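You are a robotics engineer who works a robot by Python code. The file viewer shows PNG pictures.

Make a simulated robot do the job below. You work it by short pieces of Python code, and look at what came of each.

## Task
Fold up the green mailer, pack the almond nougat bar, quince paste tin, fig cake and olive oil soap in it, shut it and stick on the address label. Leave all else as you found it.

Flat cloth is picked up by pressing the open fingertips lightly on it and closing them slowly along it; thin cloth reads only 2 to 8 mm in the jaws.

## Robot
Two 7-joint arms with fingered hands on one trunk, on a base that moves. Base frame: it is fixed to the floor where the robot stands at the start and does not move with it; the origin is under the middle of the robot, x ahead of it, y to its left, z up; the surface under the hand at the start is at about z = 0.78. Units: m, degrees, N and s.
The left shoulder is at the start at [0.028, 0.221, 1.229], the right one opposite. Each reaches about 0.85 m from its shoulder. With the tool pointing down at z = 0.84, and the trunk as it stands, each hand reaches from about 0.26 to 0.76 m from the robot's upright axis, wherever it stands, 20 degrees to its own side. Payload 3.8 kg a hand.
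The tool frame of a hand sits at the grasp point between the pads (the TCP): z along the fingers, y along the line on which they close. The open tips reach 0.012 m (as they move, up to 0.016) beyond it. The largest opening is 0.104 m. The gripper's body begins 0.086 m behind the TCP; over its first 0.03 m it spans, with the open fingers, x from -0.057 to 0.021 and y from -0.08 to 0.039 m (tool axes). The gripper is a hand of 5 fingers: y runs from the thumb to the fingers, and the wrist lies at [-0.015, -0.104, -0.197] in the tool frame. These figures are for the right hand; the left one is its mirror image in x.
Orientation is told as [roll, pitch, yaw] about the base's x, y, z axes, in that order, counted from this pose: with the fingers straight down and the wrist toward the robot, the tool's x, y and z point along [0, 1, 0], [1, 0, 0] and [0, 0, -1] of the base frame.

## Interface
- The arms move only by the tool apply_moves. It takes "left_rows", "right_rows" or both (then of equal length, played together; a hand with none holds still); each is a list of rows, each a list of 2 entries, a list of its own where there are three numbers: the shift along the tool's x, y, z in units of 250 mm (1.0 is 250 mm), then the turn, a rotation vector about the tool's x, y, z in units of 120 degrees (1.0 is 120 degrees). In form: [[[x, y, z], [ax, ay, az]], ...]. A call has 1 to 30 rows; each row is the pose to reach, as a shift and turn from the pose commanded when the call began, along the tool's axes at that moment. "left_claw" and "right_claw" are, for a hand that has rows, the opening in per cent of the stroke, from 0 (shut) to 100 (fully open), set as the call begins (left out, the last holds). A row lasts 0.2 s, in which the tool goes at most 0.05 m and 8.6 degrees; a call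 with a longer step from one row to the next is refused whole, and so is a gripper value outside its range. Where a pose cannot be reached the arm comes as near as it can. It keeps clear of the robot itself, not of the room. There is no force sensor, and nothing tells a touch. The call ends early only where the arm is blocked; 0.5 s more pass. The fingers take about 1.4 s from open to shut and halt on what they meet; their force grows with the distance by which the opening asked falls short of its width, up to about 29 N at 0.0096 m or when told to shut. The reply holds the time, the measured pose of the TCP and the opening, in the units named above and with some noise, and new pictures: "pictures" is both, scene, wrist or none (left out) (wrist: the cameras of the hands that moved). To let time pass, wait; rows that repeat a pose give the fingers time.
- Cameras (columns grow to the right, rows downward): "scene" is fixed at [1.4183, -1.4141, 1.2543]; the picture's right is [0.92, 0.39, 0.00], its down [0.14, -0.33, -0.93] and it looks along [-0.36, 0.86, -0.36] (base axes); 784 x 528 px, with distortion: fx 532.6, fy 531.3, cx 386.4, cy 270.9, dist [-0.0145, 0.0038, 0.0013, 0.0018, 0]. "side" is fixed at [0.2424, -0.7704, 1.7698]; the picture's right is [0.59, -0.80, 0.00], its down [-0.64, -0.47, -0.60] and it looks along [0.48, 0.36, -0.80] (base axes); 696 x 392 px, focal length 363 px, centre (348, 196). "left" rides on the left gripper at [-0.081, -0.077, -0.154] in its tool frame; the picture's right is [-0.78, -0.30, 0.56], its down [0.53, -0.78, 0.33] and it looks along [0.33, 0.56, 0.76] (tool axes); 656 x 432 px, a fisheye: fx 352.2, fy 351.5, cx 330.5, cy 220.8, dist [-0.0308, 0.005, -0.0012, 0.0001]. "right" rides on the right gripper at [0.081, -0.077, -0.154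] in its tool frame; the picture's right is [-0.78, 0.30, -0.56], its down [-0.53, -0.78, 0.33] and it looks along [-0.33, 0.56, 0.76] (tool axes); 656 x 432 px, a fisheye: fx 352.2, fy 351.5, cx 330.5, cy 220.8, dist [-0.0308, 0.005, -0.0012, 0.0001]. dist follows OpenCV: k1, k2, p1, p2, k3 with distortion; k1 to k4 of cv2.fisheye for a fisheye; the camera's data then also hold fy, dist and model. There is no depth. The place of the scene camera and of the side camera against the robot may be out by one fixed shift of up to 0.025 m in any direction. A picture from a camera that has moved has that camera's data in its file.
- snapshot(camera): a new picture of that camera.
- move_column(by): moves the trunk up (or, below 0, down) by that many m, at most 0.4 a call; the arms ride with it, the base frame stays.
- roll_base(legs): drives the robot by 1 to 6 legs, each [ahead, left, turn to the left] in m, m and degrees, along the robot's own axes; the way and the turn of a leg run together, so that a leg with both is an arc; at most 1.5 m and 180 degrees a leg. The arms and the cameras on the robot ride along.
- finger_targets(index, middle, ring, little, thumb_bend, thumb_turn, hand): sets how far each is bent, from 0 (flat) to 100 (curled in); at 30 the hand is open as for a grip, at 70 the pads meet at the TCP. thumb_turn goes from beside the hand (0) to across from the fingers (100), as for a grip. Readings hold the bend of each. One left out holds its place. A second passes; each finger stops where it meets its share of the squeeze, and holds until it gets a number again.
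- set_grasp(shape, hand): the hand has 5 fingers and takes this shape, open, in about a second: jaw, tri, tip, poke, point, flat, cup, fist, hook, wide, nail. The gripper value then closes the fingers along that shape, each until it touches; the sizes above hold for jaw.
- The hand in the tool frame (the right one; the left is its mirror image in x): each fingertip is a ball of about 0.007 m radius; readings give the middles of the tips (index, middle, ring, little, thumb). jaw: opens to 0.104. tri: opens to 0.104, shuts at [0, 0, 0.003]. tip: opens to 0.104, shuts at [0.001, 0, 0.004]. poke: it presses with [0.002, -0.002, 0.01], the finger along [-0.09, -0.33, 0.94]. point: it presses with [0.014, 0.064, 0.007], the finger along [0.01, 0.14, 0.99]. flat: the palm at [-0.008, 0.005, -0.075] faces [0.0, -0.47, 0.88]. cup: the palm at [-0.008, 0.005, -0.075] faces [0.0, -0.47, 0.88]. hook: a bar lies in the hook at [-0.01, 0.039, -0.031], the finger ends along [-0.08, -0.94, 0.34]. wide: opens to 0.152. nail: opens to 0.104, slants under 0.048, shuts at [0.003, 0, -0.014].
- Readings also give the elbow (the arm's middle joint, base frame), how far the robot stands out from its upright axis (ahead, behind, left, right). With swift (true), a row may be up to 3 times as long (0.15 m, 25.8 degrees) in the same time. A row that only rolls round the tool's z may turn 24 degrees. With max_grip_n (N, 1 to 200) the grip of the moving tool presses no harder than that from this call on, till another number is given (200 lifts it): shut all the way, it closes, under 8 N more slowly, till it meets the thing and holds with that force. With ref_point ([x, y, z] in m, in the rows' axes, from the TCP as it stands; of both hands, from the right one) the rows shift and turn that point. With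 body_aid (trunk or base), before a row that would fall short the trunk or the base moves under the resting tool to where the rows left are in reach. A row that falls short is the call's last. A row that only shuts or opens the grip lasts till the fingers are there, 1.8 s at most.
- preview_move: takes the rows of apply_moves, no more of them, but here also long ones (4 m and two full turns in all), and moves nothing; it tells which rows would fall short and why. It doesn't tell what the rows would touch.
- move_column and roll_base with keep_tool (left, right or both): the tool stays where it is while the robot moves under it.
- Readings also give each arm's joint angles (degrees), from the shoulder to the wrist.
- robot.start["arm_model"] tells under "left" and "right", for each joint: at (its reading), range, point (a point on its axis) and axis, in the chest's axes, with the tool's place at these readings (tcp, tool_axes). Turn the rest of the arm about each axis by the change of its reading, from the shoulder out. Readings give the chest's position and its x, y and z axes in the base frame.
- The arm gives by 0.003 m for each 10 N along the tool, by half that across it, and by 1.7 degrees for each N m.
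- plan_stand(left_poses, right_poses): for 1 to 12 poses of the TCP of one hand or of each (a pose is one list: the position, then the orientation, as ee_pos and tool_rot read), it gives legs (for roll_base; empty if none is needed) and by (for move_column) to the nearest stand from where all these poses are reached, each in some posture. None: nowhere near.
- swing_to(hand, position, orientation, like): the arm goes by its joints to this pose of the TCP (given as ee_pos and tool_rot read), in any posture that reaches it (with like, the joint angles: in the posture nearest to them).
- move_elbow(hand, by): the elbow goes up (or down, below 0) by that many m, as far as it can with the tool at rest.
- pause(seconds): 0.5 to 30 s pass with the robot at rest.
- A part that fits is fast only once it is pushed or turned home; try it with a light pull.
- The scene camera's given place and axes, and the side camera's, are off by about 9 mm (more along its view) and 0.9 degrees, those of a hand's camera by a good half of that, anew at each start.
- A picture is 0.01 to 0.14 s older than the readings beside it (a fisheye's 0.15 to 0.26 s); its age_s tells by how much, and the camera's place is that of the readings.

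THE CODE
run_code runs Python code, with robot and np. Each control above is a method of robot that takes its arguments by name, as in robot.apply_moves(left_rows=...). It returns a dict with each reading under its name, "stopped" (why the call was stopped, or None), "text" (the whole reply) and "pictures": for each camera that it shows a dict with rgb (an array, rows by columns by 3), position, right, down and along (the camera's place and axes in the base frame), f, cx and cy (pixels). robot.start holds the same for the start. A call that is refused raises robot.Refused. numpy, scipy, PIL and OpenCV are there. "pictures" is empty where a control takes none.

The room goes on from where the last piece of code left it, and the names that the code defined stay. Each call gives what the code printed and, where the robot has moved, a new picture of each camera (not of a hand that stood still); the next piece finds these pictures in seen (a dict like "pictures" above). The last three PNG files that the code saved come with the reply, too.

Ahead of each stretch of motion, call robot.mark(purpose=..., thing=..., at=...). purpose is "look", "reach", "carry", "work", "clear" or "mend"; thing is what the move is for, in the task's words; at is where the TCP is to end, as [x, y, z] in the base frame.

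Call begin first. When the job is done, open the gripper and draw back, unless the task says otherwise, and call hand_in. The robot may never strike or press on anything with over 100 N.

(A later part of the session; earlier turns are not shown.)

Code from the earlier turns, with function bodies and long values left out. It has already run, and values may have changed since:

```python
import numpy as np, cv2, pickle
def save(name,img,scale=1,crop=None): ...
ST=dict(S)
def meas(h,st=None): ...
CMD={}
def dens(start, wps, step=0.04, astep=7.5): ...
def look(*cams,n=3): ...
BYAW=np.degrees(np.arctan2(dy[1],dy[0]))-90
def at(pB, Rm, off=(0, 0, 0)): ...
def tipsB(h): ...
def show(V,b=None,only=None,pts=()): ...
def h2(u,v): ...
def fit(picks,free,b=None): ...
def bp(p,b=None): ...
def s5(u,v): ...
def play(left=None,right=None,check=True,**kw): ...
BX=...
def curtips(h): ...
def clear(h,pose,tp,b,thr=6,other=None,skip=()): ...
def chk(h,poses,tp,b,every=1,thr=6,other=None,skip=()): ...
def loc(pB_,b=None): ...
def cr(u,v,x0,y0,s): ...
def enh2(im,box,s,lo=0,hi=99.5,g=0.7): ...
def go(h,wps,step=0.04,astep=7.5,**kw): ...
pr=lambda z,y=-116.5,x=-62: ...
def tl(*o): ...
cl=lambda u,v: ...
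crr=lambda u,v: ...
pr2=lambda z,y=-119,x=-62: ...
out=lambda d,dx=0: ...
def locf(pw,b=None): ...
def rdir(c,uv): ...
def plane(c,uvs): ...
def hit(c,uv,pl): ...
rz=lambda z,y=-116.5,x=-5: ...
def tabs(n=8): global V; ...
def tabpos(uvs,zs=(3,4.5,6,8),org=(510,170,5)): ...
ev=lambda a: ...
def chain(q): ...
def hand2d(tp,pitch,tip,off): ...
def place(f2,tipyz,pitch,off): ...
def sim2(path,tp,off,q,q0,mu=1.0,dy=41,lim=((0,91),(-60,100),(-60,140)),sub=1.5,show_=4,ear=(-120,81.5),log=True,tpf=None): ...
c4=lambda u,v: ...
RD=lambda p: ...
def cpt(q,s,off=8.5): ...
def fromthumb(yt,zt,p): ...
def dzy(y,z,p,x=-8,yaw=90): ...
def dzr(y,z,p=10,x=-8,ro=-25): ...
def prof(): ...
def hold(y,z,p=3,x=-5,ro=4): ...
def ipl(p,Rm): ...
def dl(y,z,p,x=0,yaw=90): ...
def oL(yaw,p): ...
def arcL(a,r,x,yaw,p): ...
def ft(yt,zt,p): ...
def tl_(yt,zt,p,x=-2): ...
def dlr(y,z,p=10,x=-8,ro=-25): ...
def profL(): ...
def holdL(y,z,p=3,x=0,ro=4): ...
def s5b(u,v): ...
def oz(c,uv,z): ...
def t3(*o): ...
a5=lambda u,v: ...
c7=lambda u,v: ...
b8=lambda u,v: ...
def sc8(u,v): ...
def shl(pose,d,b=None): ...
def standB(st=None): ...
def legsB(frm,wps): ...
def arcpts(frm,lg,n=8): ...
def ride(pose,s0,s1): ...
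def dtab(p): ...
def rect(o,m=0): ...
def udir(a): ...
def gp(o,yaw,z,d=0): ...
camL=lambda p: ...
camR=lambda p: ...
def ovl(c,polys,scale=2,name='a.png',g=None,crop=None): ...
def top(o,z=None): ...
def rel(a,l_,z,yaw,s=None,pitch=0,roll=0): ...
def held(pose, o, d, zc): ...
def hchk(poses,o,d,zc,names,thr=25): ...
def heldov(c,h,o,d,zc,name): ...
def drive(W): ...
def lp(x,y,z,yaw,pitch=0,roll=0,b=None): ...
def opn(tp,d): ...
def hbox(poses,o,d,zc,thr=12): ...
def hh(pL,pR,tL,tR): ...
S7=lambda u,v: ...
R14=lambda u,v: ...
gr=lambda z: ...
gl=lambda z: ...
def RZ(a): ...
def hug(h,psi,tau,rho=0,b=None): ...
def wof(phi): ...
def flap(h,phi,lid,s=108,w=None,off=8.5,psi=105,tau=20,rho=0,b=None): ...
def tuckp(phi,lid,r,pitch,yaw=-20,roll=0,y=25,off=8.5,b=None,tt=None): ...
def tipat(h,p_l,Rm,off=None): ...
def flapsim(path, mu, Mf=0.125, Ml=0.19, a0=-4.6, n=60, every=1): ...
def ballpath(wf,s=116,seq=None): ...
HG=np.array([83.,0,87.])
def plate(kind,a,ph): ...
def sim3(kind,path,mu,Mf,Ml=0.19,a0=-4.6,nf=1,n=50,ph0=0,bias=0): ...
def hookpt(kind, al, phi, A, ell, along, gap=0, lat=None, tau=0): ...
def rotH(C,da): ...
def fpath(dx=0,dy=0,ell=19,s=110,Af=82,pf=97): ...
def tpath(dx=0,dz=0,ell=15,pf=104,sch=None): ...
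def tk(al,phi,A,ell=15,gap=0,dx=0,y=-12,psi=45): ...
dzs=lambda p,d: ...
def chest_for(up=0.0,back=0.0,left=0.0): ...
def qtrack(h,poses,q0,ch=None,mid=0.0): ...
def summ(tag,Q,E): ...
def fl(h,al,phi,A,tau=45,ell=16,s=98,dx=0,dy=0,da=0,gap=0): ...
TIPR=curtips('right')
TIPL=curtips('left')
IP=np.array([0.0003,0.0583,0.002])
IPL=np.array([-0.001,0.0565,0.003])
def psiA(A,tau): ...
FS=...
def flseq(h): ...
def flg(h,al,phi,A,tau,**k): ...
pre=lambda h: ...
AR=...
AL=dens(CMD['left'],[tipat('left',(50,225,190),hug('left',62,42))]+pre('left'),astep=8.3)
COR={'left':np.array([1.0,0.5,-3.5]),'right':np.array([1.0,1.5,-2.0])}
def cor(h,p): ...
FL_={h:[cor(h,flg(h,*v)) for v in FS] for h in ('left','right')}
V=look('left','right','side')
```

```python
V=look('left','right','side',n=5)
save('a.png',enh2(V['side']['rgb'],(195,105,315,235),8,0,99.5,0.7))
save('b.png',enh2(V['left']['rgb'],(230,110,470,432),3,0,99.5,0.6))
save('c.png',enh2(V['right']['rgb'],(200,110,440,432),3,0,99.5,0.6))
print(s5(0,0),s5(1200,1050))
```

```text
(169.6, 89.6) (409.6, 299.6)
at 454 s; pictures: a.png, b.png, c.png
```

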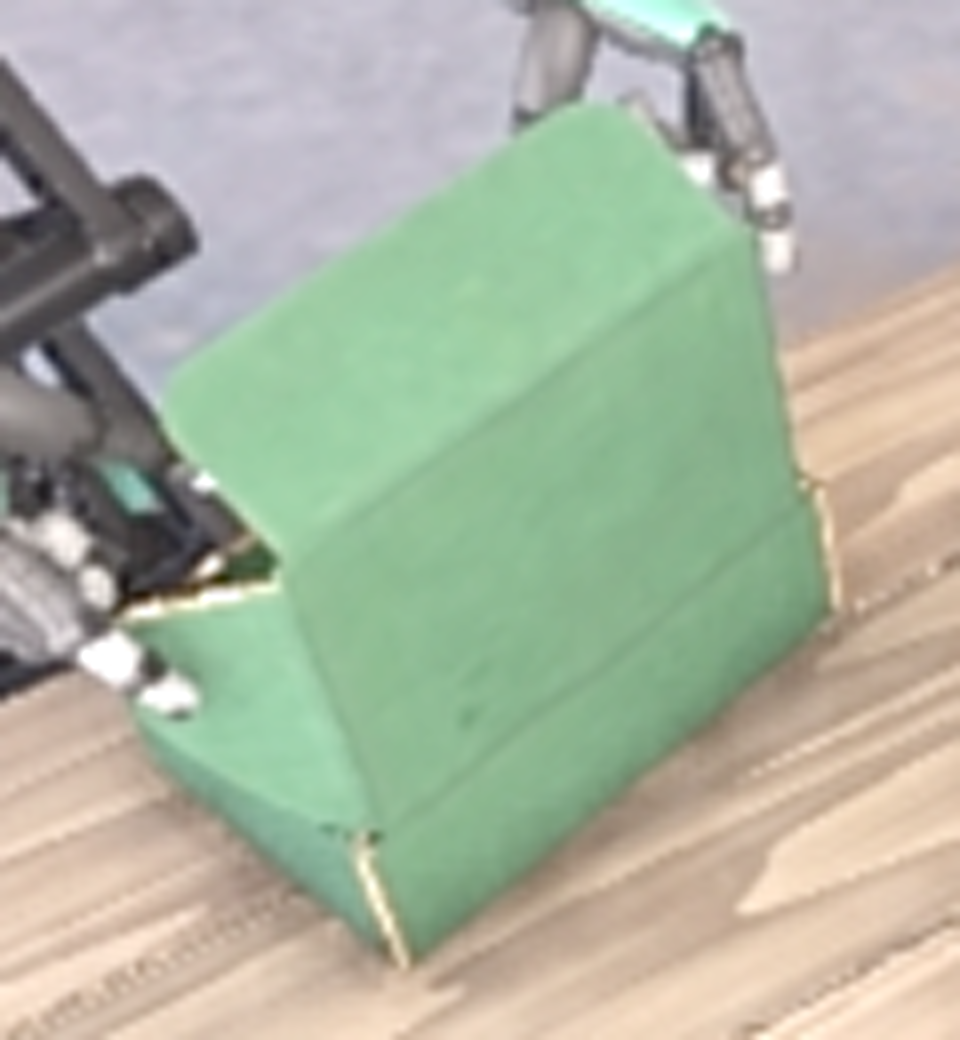

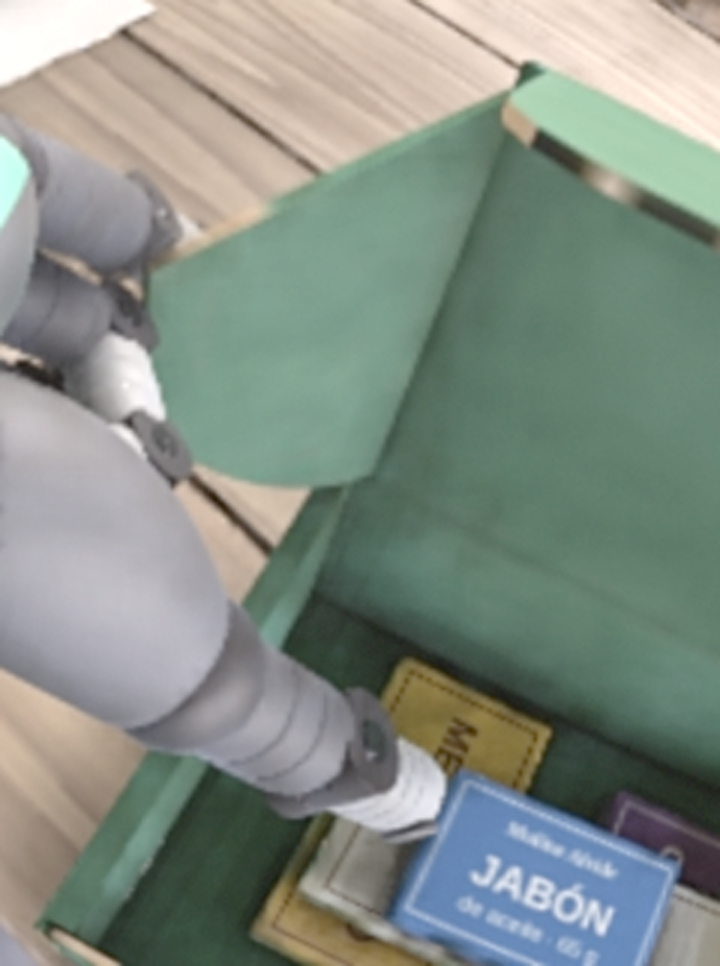

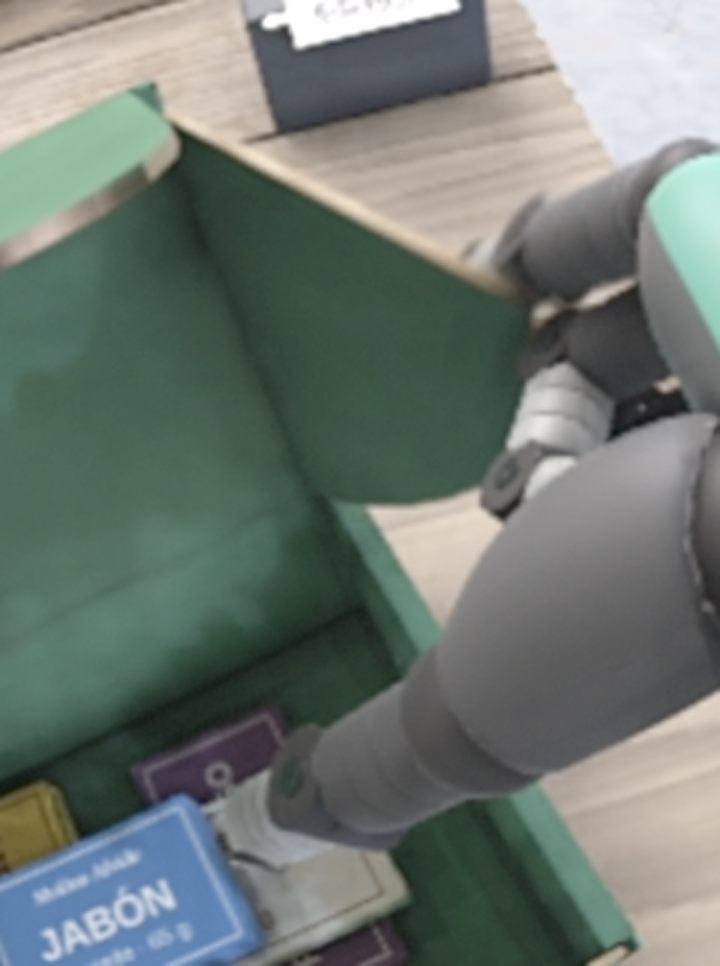

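```python
A8=lambda u,v: cr(u,v,195,105,8); L3=lambda u,v: cr(u,v,230,110,3); R3=lambda u,v: cr(u,v,200,110,3)
pk=[(V['side'],A8(408,965),'base',(79,-123)),(V['side'],A8(838,612),'base',(79,123)),
    (V['side'],A8(378,836),'lid',(162,-112)),(V['side'],A8(806,498),'lid',(162,112)),
    (V['side'],A8(283,565),'lid',(317,-112)),(V['side'],A8(752,222),'lid',(317,112)),
    (V['side'],A8(118,618),'dR',(284,-186)),
    (V['left'],L3(525,66),'lid',(317,112)),(V['left'],L3(148,268),'dL',(284,186)),(V['left'],L3(374,470),'lid',(164,112)),(V['left'],L3(50,930),'F',(-162,118)),
    (V['right'],R3(152,86),'lid',(317,-112)),(V['right'],R3(528,300),'dR',(284,-186)),(V['right'],R3(630,948),'F',(-162,-118))]
r=fit(pk,['x','y','yaw','Bk','lid','dL','dR'],dict(BX,lid=5,dL=52,dR=52))
V2=look('side','left',n=2)
for k in ('side','left'):
    d=np.abs(V2[k]['rgb'].astype(float)-V[k]['rgb'].astype(float)).mean(2); print(k,np.percentile(d,99.9))
save('a.png',enh2(V2['side']['rgb'],(195,105,315,235),8,0,99.5,0.7)); BN=r
```

```text
{'x': -42.6, 'y': -63.1, 'yaw': 4.7, 'Bk': 89.0, 'lid': 2.1, 'dL': 52.6, 'dR': 53.7} res [ 0.1  1.  -0.1  0.2  1.   0.6 -0.6  1.  -0.5  1.6 -0.1  1.  -2.6  1.5  2.3 -1.3 -0.7  0.3 -0.3  0.1  5.4  1.1 -2.2  0.   0.4  0.4 -6.2  0.9]
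side 15.333333333333334
left 63.0
at 457 s; pictures: a.png
```

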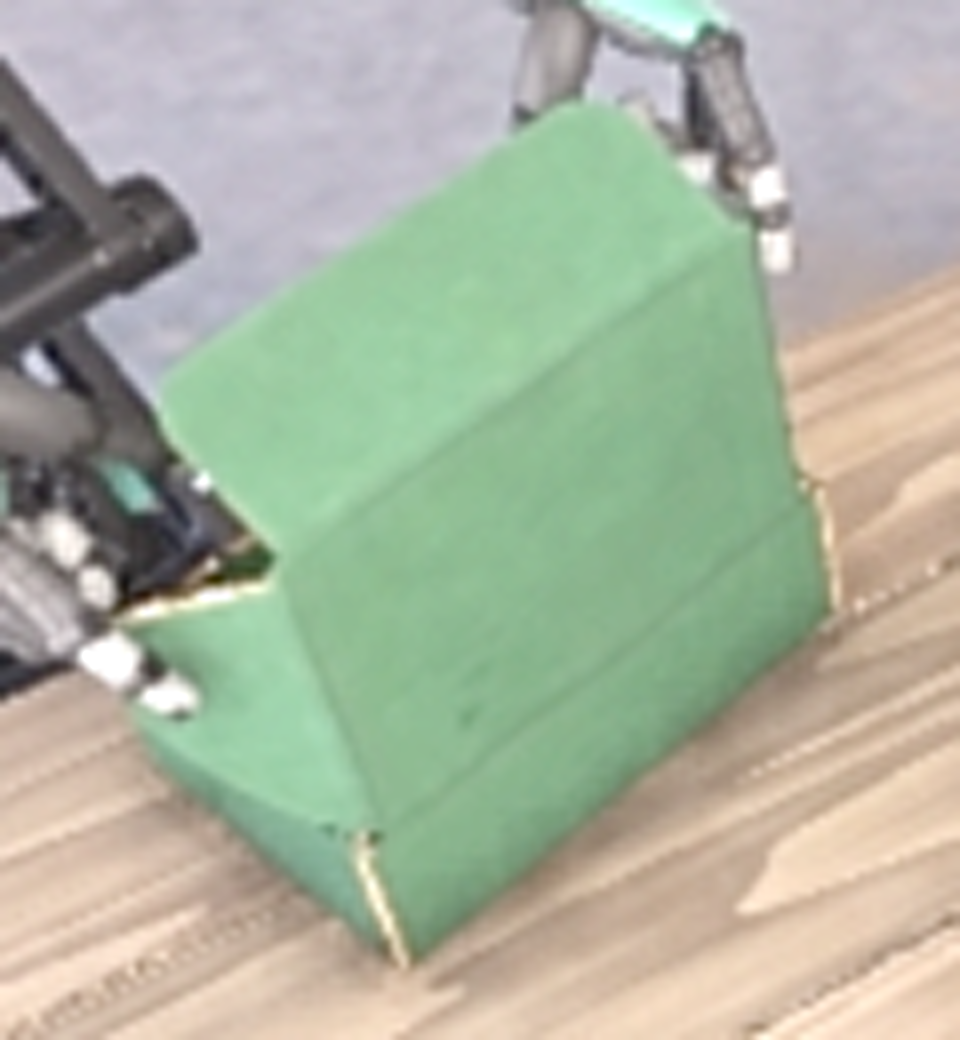

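```python
BX.update(BN); BX['tuck']=60; HG[:]=(80.4,0,85.5)
IP=np.array([0.0005,0.0541,0.003]); IPL=np.array([-0.0013,0.0519,0.0038])
OFF={'right':IP,'left':IPL}
def tipl(h,p=None):
    p=p or meas(h); return np.array(locf(p[0]+p[1]@OFF[h]))
def inflap(h,C,al,phi):
    C=C*np.array([1,-1 if h=='right' else 1,1]); O,eh,ew,en,_,_=plate('flap',np.radians(al),np.radians(phi)); v=C-O
    return np.array([v@eh,v@ew,v@en])
ERR={h:tipl(h)-tipl(h,CMD[h]) for h in ('left','right')}
st0={h:inflap(h,tipl(h),1.5,53) for h in ('left','right')}; print(st0,ERR)
def fl2(h,al,phi,A,tau,s,w,n,da=0):
    O,eh,ew,en,_,_=plate('flap',np.radians(al),np.radians(phi)); C=O+s*eh+w*ew+n*en
    if da: C=rotH(C,da)
    if h=='right': C=C*np.array([1,-1,1])
    return tipat(h,C-ERR[h],hug(h,A+3,tau),OFF[h])
G={}
for h in ('left','right'):
    s_,w_,n_=st0[h]; G[h]=[]
    for phi,A,tau,n in [(62,50,47,9.5),(70,58,47,8.7),(78,66,48,8.5),(85,74,49,8.5),(91,81,49,8.5),(95,88,50,8.5)]:
        G[h].append(fl2(h,1.5,phi,A,tau,s_,w_-8*np.radians(phi-53+A-42),n))
    print(h,np.round([tipl(h,p) for p in G[h]]).tolist())
play(left=dens(CMD['left'],G['left'],astep=8.5),right=dens(CMD['right'],G['right'],astep=8.5))
for h in ('left','right'): print(h,ST[h+'_fingertips'][0],np.round(loc(tipsB(h)[0]),1))
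V=look('left','right','side',n=2); show(V,dict(BX,lid=2.5,dL=95,dR=95))
```

```text
{'left': array([91.9498, 49.4412, 11.5322]), 'right': array([94.304 , 52.3651, 13.0461])} {'left': array([-0.5166, -0.141 ,  1.9513]), 'right': array([-1.2735, -1.7658,  2.9807])}
left [[41.0, 143.0, 172.0], [39.0, 136.0, 172.0], [39.0, 129.0, 172.0], [39.0, 124.0, 172.0], [40.0, 120.0, 172.0], [41.0, 117.0, 172.0]]
right [[40.0, -142.0, 174.0], [37.0, -135.0, 174.0], [36.0, -128.0, 174.0], [37.0, -122.0, 174.0], [37.0, -118.0, 174.0], [39.0, -115.0, 174.0]]
left t=460.9 pos [ 0.812  -0.0629  0.9568] err mm [ 0.4 -1.3  1.2] ang 0.2 w 0.0914 q [79.7, 63.9, -65.6, 110.0, 78.1, -45.6, 60.2]
right t=460.9 pos [ 0.5716 -0.0441  0.9568] err mm [-0.4 -0.5  0.1] ang 0.4 w 0.0904 q [58.8, 50.3, -38.1, 107.3, 71.1, -60.0, 52.0]
left [-0.0008, 0.0481, 0.0052] [ 38.3 117.6 174.4]
right [-0.0003, 0.0491, 0.0038] [  34.1 -116.1  174.6]
at 463 s; pictures: scene, right, left, side, a.png, b.png, c.png
```

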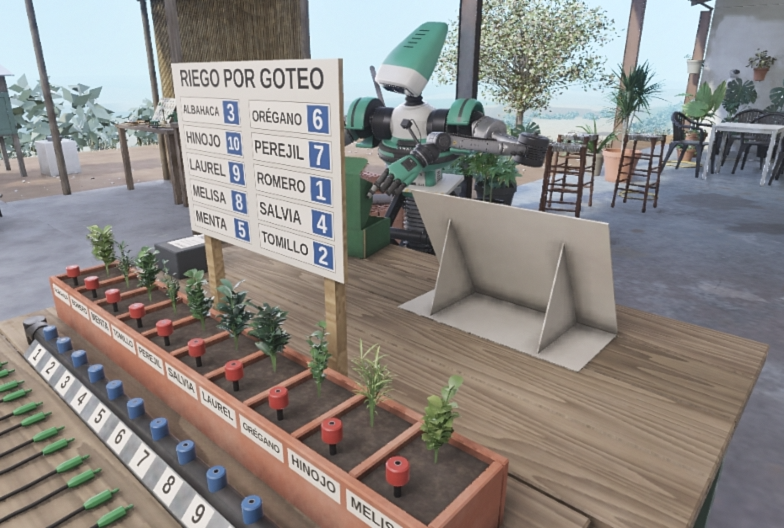

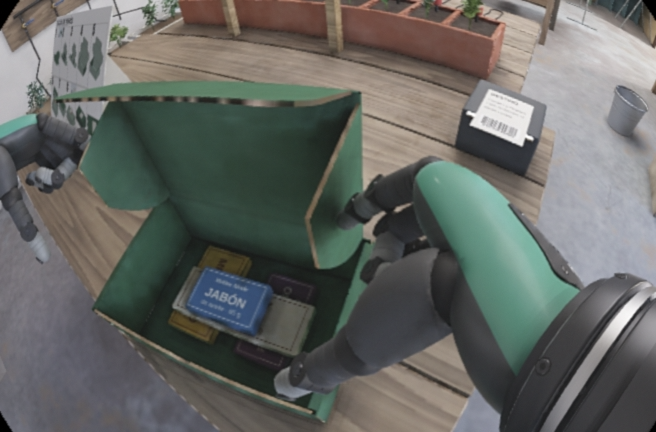

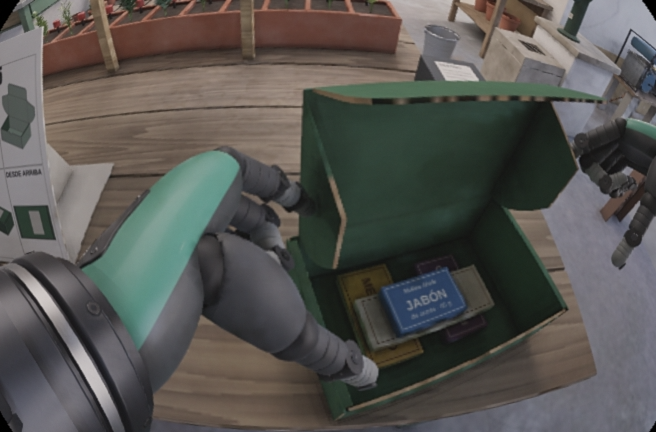

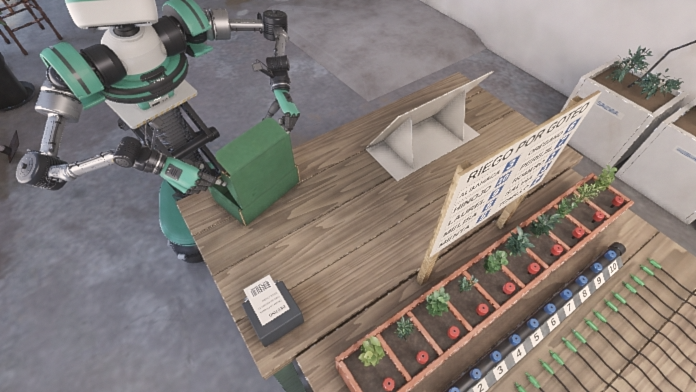

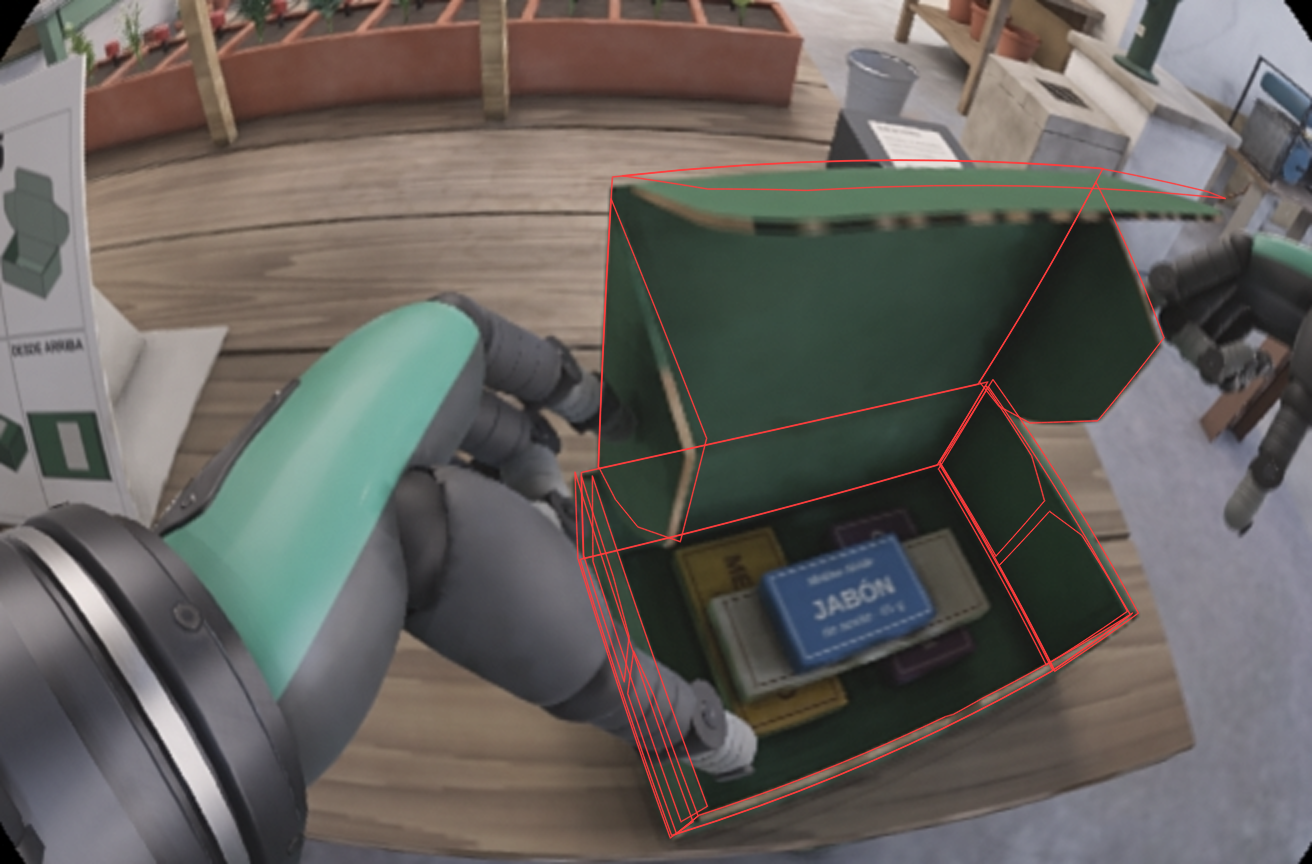

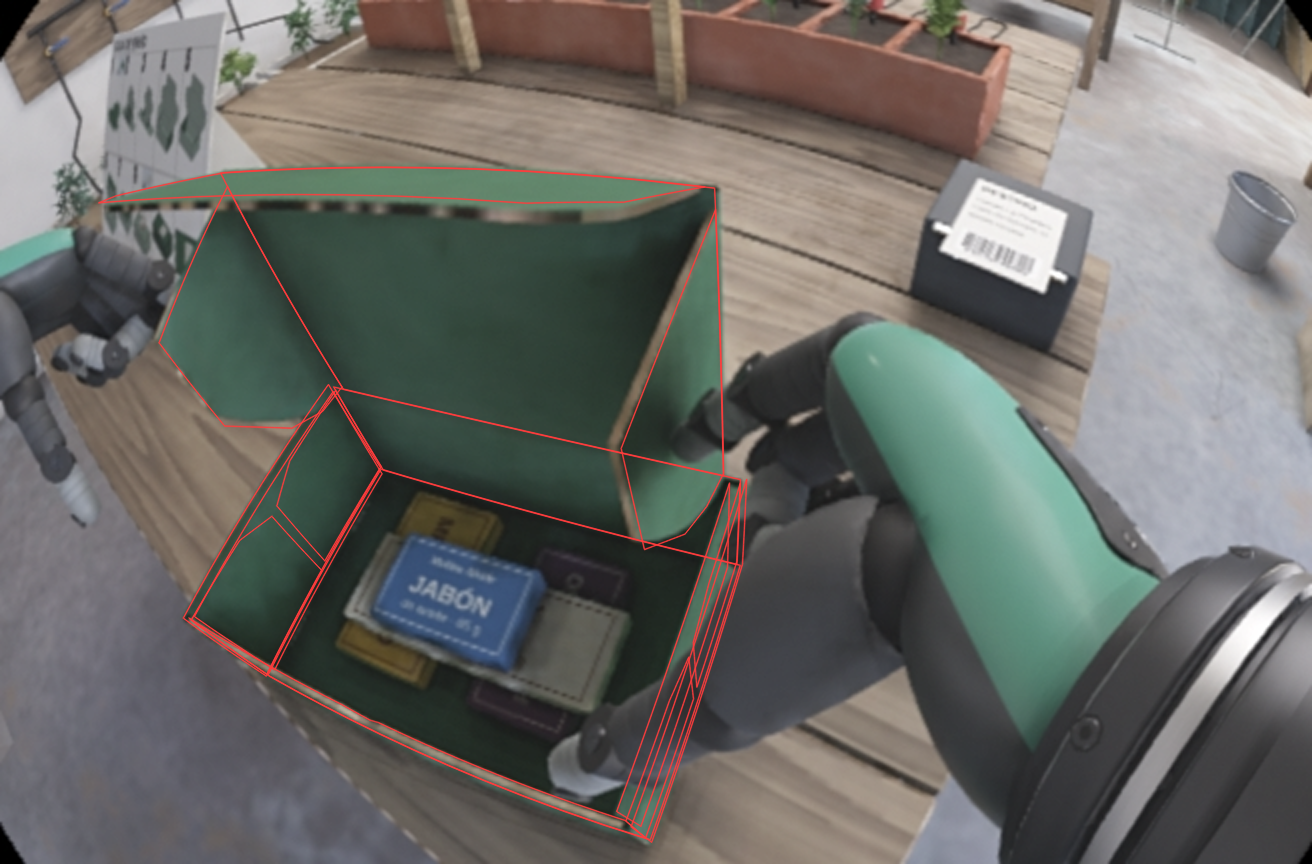

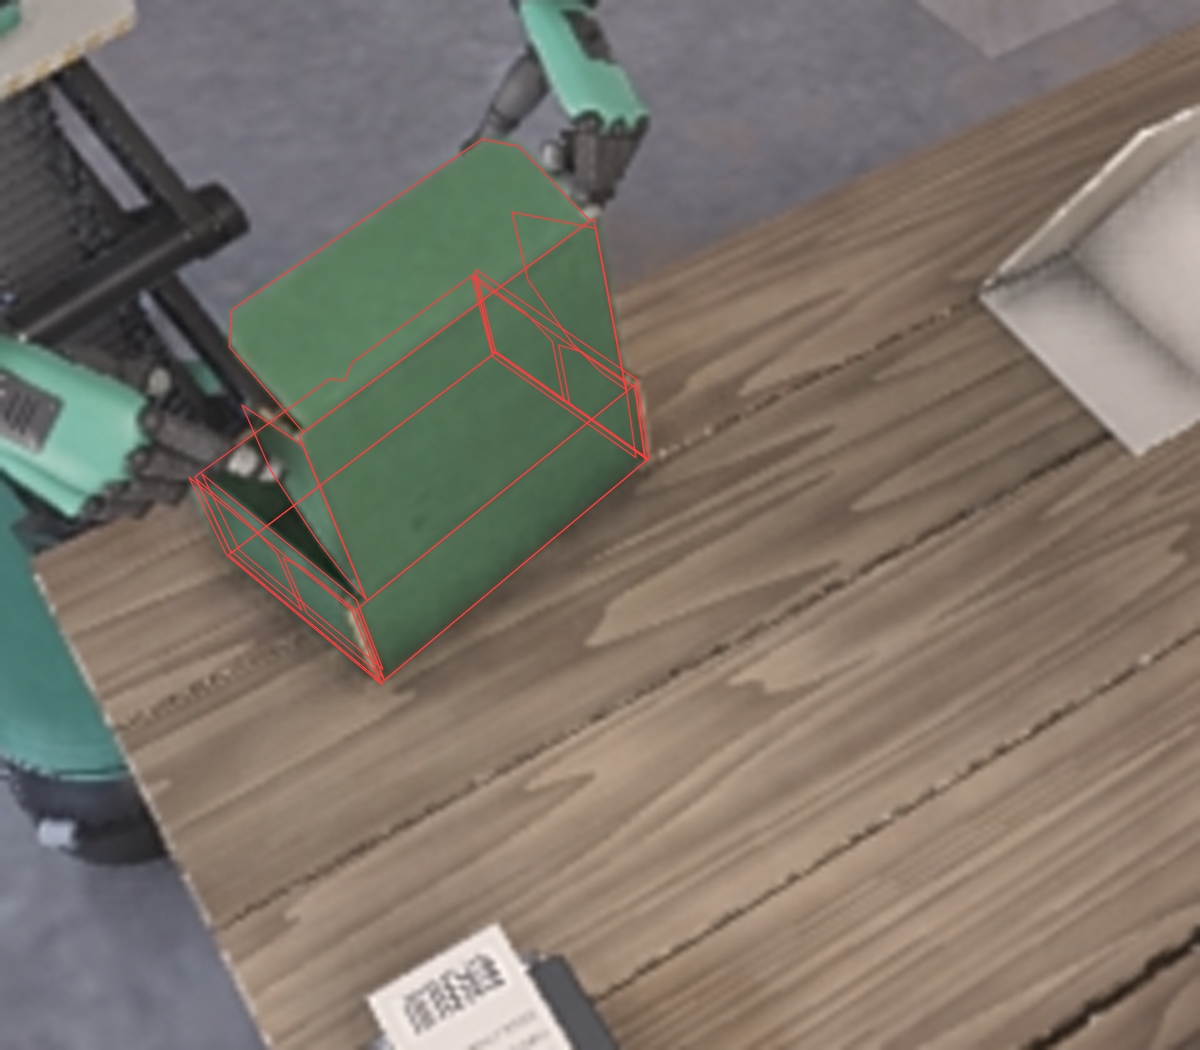

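```python
print(ST['left_bend'],ST['right_bend'])
def curoff():
    for h in ('left','right'): OFF[h]=np.array(ST[h+'_fingertips'][0],float)
curoff()
def lower(h,da,shrink=0,dy=0,base=None):
    base=base or CMD[h]; C=tipl(h,base); C2=rotH(C,da); v=C2-HG; v[1]=0; C2=C2-shrink*v/np.linalg.norm(v); C2[1]+=dy
    return shl(base,C2-C)
B0={h:CMD[h] for h in ('left','right')}
seq=[(2,0.5,1),(8,1.5,1),(16,2.5,1),(24,3,1)]
Ls=[lower('left',d,s_,-1.5*k,B0['left']) for d,s_,k in seq]; Rs=[lower('right',d,s_,0,B0['right']) for d,s_,k in seq]
robot.mark(purpose='work',thing="green mailer's lid",at=[float(v) for v in lower('right',48)[0]])
play(left=Ls,right=Rs)
for h in ('left','right'): print(h,ST[h+'_fingertips'][0],np.round(loc(tipsB(h)[0]),1))
V=look('left','right','side',n=1); show(V,dict(BX,lid=27,dL=95,dR=96,tuck=62))
```

```text
[37.0, 93.0, 95.0, 96.0, 33.0, 97.0] [37.0, 93.0, 95.0, 96.0, 33.0, 97.0]
left t=465.1 pos [ 0.8109 -0.0321  0.9294] err mm [-0.8  0.8  0.8] ang 0.2 w 0.0919 q [75.4, 68.0, -66.6, 116.7, 72.8, -41.7, 65.1]
right t=465.1 pos [ 0.5741 -0.0125  0.9293] err mm [0.4 2.1 1. ] ang 0.4 w 0.0912 q [51.8, 54.9, -37.4, 114.2, 68.9, -55.7, 54.7]
left [-0.0015, 0.0491, 0.0057] [  8.6 113.8 147.1]
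right [0.0009, 0.0503, 0.0034] [   3.6 -114.7  148.2]
at 466 s; pictures: scene, right, left, side, a.png, b.png, c.png
```

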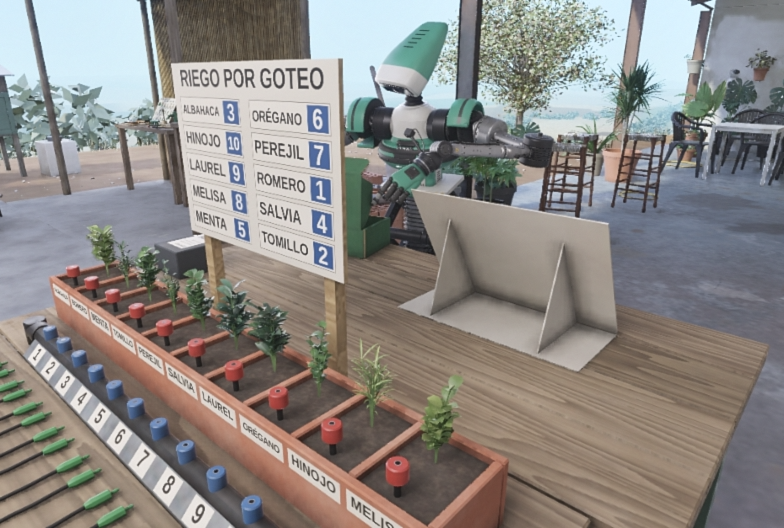

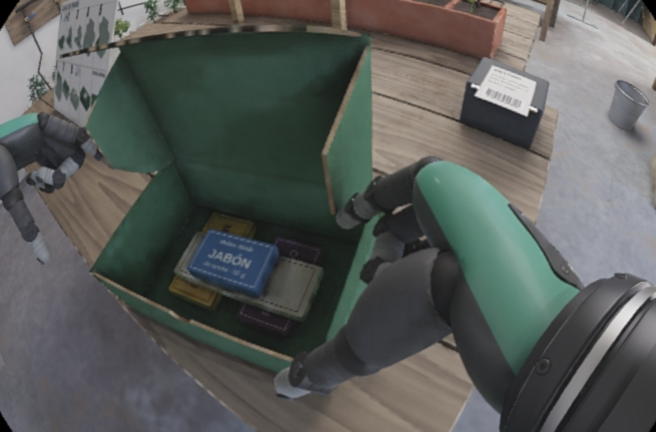

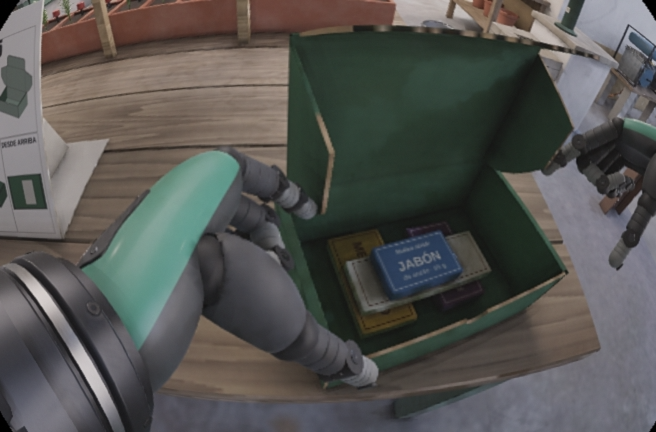

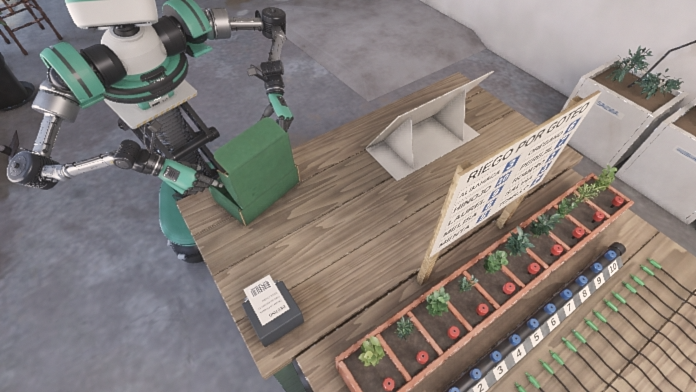

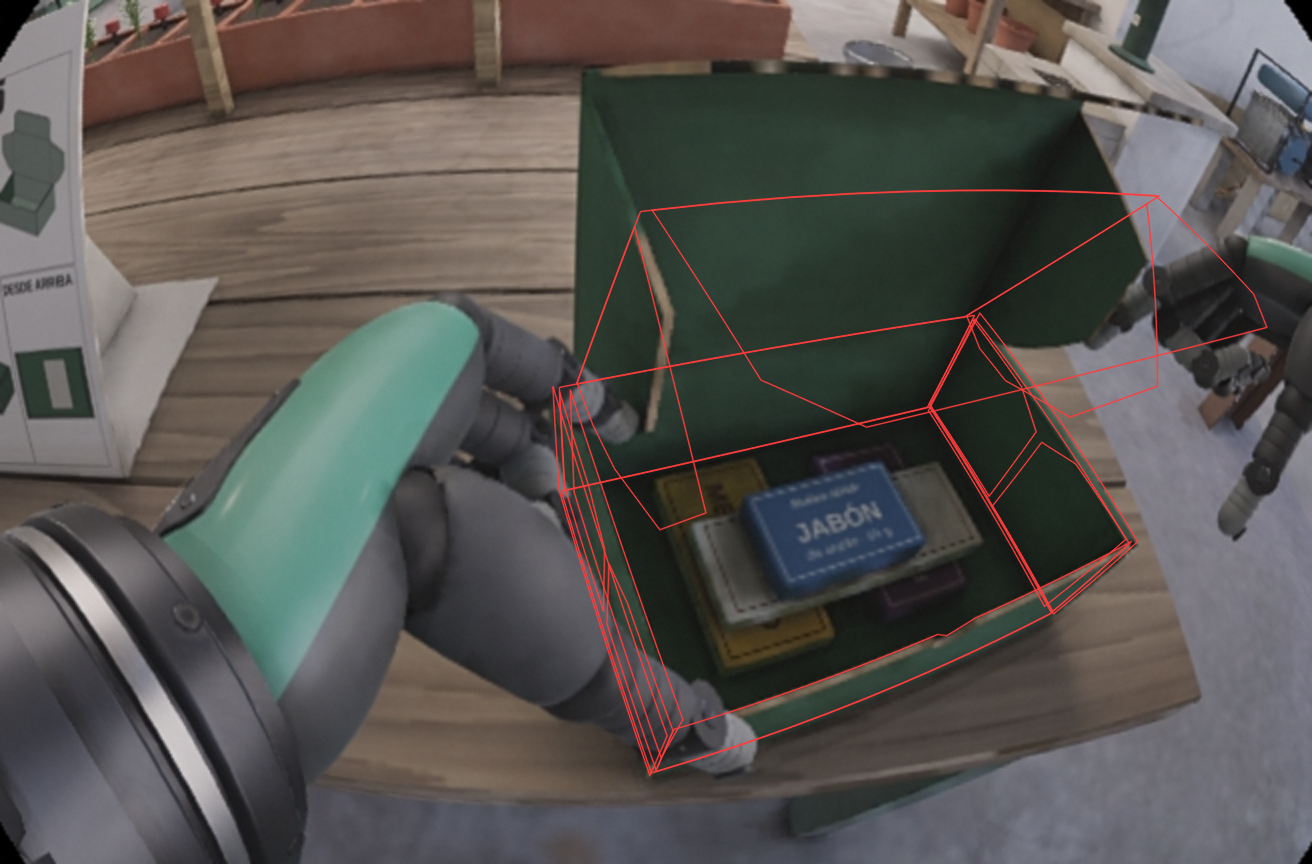

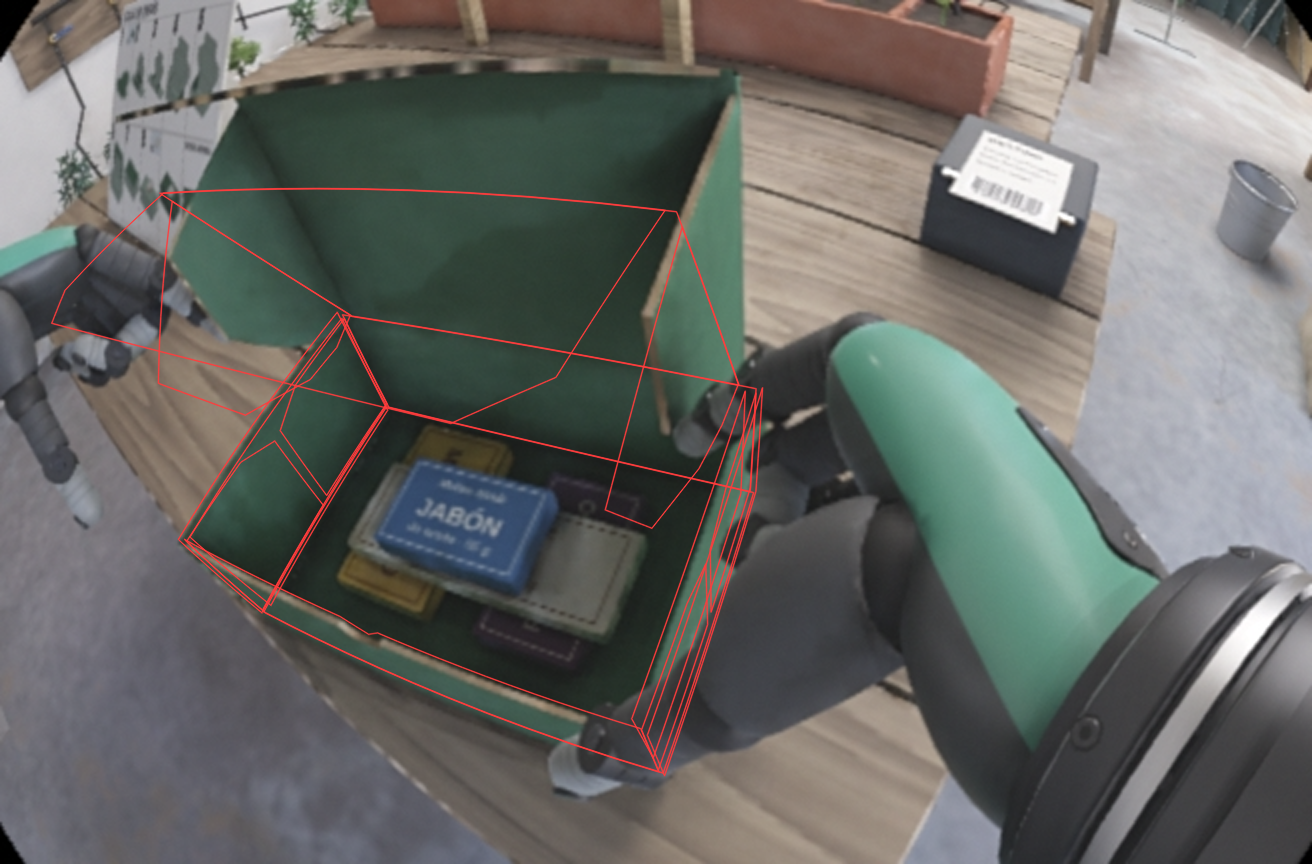

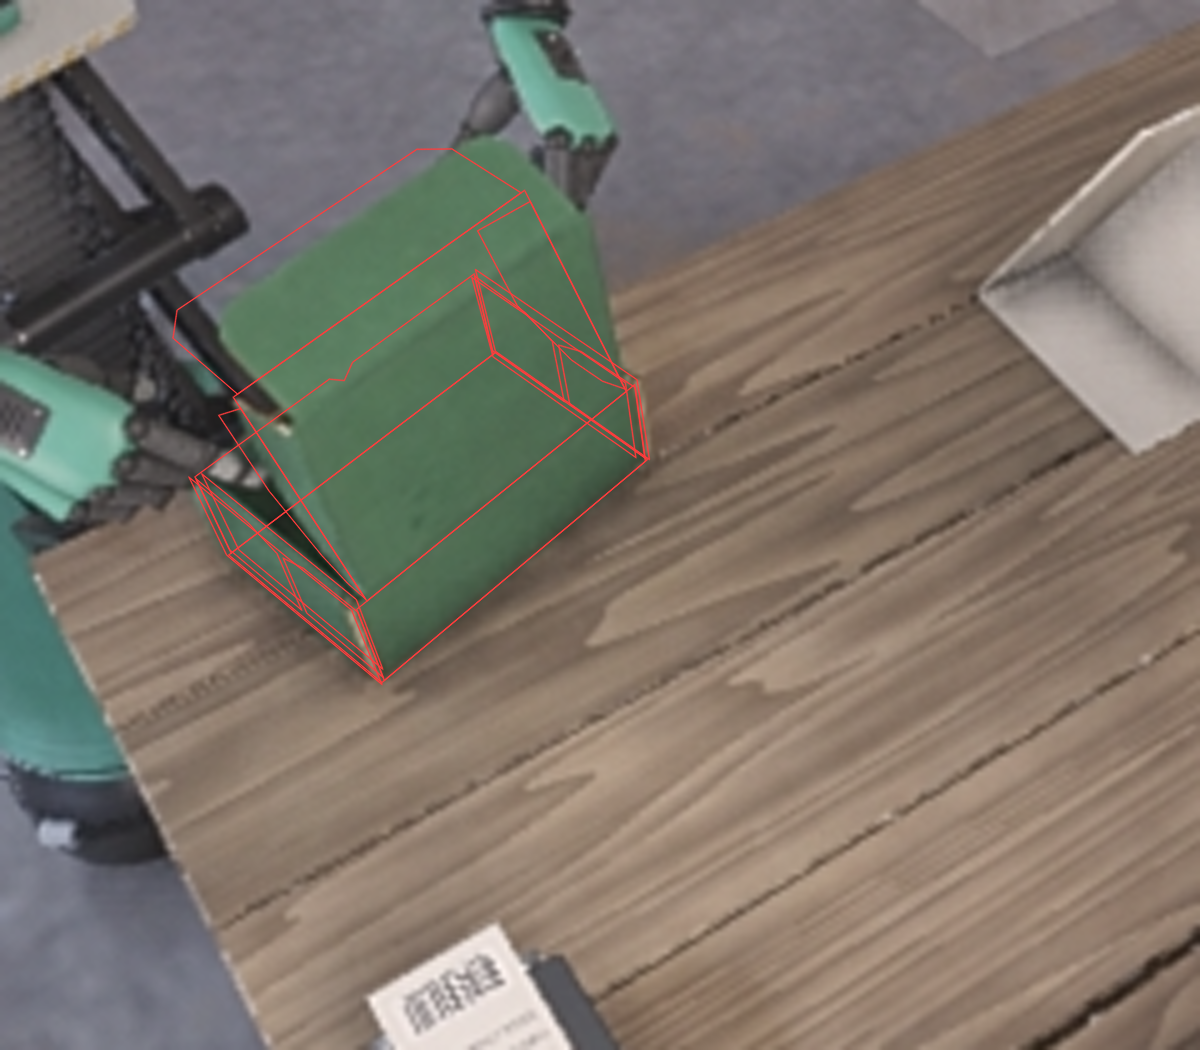

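```python
pk=[(V['left'],h2(583,70),'lid',(317,112)),(V['left'],h2(672,314),'dL',(284,186)),(V['right'],h2(737,70),'lid',(317,-112)),(V['right'],h2(648,316),'dR',(284,-186)),
    (V['left'],h2(1133,543),'F',(-162,-123)),(V['right'],h2(183,541),'F',(-162,123)),(V['side'],s5(383,682),'base',(79,-123)),(V['side'],s5(648,460),'base',(79,123))]
print(fit(pk,['x','y','yaw','lid','dL','dR'],dict(BX,lid=7,dL=94,dR=94)))
def lidpt(f_,s_,y,al):
    a=np.radians(al); return HG+s_*np.array([-np.sin(a),0,np.cos(a)])+f_*np.array([-np.cos(a),0,-np.sin(a)])+np.array([0,y,0])
def corner(h,al,out=0,gam=0,I=(-4.3,162.4,101),T=(45,106,116.5),tz=3.5,up=0):
    sg=1 if h=='left' else -1
    Ip=lidpt(I[0],I[1]+up,sg*(I[2]+out),al); Tp=lidpt(T[0],T[1]+up,sg*(T[2]+out),al)
    y=(Ip-Tp); L_=np.linalg.norm(y); y/=L_
    z=np.array([0,-sg,0.]); z=z-(z@y)*y; z/=np.linalg.norm(z); x=np.cross(y,z)
    g=np.radians(gam)*(-sg); z,x=np.cos(g)*z-np.sin(g)*x,np.cos(g)*x+np.sin(g)*z
    Rm=RZ(BYAW+BX['yaw'])@np.c_[x,y,z]
    return at(bp((Ip+Tp)/2-tz*z),Rm),L_
print(corner('right',0)[1], np.round(RZ(-BYAW-BX['yaw'])@corner('right',0,gam=15)[0][1],2))
TP=np.array([[0.3,38.4,4],[-8.9,-4.2,-47.4],[-24.5,-7.7,-56],[-36.5,-7.9,-62.3],[0.3,-38.4,3]])
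for gam in (0,15):
  for h in ('right','left'):
    mid=shl(CMD[h],(5,48*(1 if h=='left' else -1),12))
    a_=dens(CMD[h],[mid,corner(h,-2,50,gam)[0]]); b_=dens(a_[-1],[corner(h,-2,0,gam)[0]]+[corner(h,al,0,gam)[0] for al in (10,20,30,42)])
    Q,E=qtrack(h,a_+b_,ST[h+'_joint angles']); summ((gam,h,'appr'),Q[:len(a_)],E[:len(a_)]); summ((gam,h),Q[len(a_)-1:],E[len(a_)-1:])
  for al in (2,42): print(clear('right',corner('right',al,0,gam)[0],TP,dict(BX,lid=al+1,dR=95,dL=95,tuck=62),thr=14))
  print(clear('right',corner('right',-2,50,gam)[0],TP,dict(BX,lid=3,dR=58,dL=58,tuck=62),thr=20))
```

```text
{'x': -43.4, 'y': -63.1, 'yaw': 4.7, 'lid': 5.0, 'dL': 94.3, 'dR': 93.1} res [ 2.4 -0.  -0.  -0.1 -4.   1.   0.1 -0.7  0.5 -0.6 -1.  -0.8 -0.7  0.1 -0.2 -0.4]
{'x': -43.4, 'y': -63.1, 'yaw': 4.7, 'z': 2, 'pitch': 0, 'roll': 0, 'F': 90.5, 'Bk': 89.0, 'lid': 5.0, 'tuck': 60, 'eFL': 90, 'eFR': 90, 'eBL': 90, 'eBR': 90, 'sL': 90, 'sR': 90, 'iL': 180, 'iR': 180, 'dL': 94.3, 'dR': 93.1}
76.4964051442942 [[-0.76  0.64  0.07]
 [ 0.25  0.2   0.95]
 [ 0.6   0.74 -0.32]]
(0, 'right', 'appr') err 0.000 q4max 112 q5 73..130 q6 -81..-46 q7 -46..50 maxstep 18
(0, 'right') err 0.000 q4max 55 q5 130..132 q6 -92..-74 q7 -86..-45 maxstep 6
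(0, 'left', 'appr') err 0.000 q4max 115 q5 79..155 q6 -71..-28 q7 -50..58 maxstep 18
(0, 'left') err 0.000 q4max 62 q5 153..155 q6 -82..-64 q7 -93..-50 maxstep 6
{'thumbT/dR': 0, 'indexT/lid': 1, 'indexT/tuck': 1, 'index2/lid': 4, 'index2/tuck': 4, 'thumb2/dR': 6, 'indexT/dR': 12, 'index2/dR': 12}
{'thumbT/dR': 0, 'indexT/lid': 1, 'indexT/tuck': 1, 'index2/lid': 4, 'index2/tuck': 4, 'thumb2/dR': 6, 'indexT/dR': 12, 'index2/dR': 12}
{'thumbT/dR': 18}
(15, 'right', 'appr') err 0.000 q4max 112 q5 73..124 q6 -64..-43 q7 -41..50 maxstep 12
(15, 'right') err 0.000 q4max 76 q5 122..130 q6 -77..-58 q7 -89..-39 maxstep 7
(15, 'left', 'appr') err 0.000 q4max 115 q5 79..149 q6 -52..-26 q7 -49..58 maxstep 18
(15, 'left') err 0.000 q4max 81 q5 147..150 q6 -66..-46 q7 -99..-49 maxstep 7
{'thumbT/dR': 0, 'indexT/lid': 1, 'indexT/tuck': 1, 'index2/lid': 4, 'index2/tuck': 4, 'thumb2/dR': 6, 'indexT/dR': 12, 'index2/dR': 12}
{'thumbT/dR': 0, 'indexT/lid': 1, 'indexT/tuck': 1, 'index2/lid': 4, 'index2/tuck': 4, 'thumb2/dR': 6, 'indexT/dR': 12, 'index2/dR': 12}
{'thumbT/dR': 18}
at 466 s; pictures: none, as the robot has not moved
```

```python
import inspect
BX.update(x=-43.2,lid=5,tuck=62,dL=94,dR=93)
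V=look('side','left','right'); show(V,BX)
```

```text
at 470 s; pictures: a.png, b.png, c.png
```

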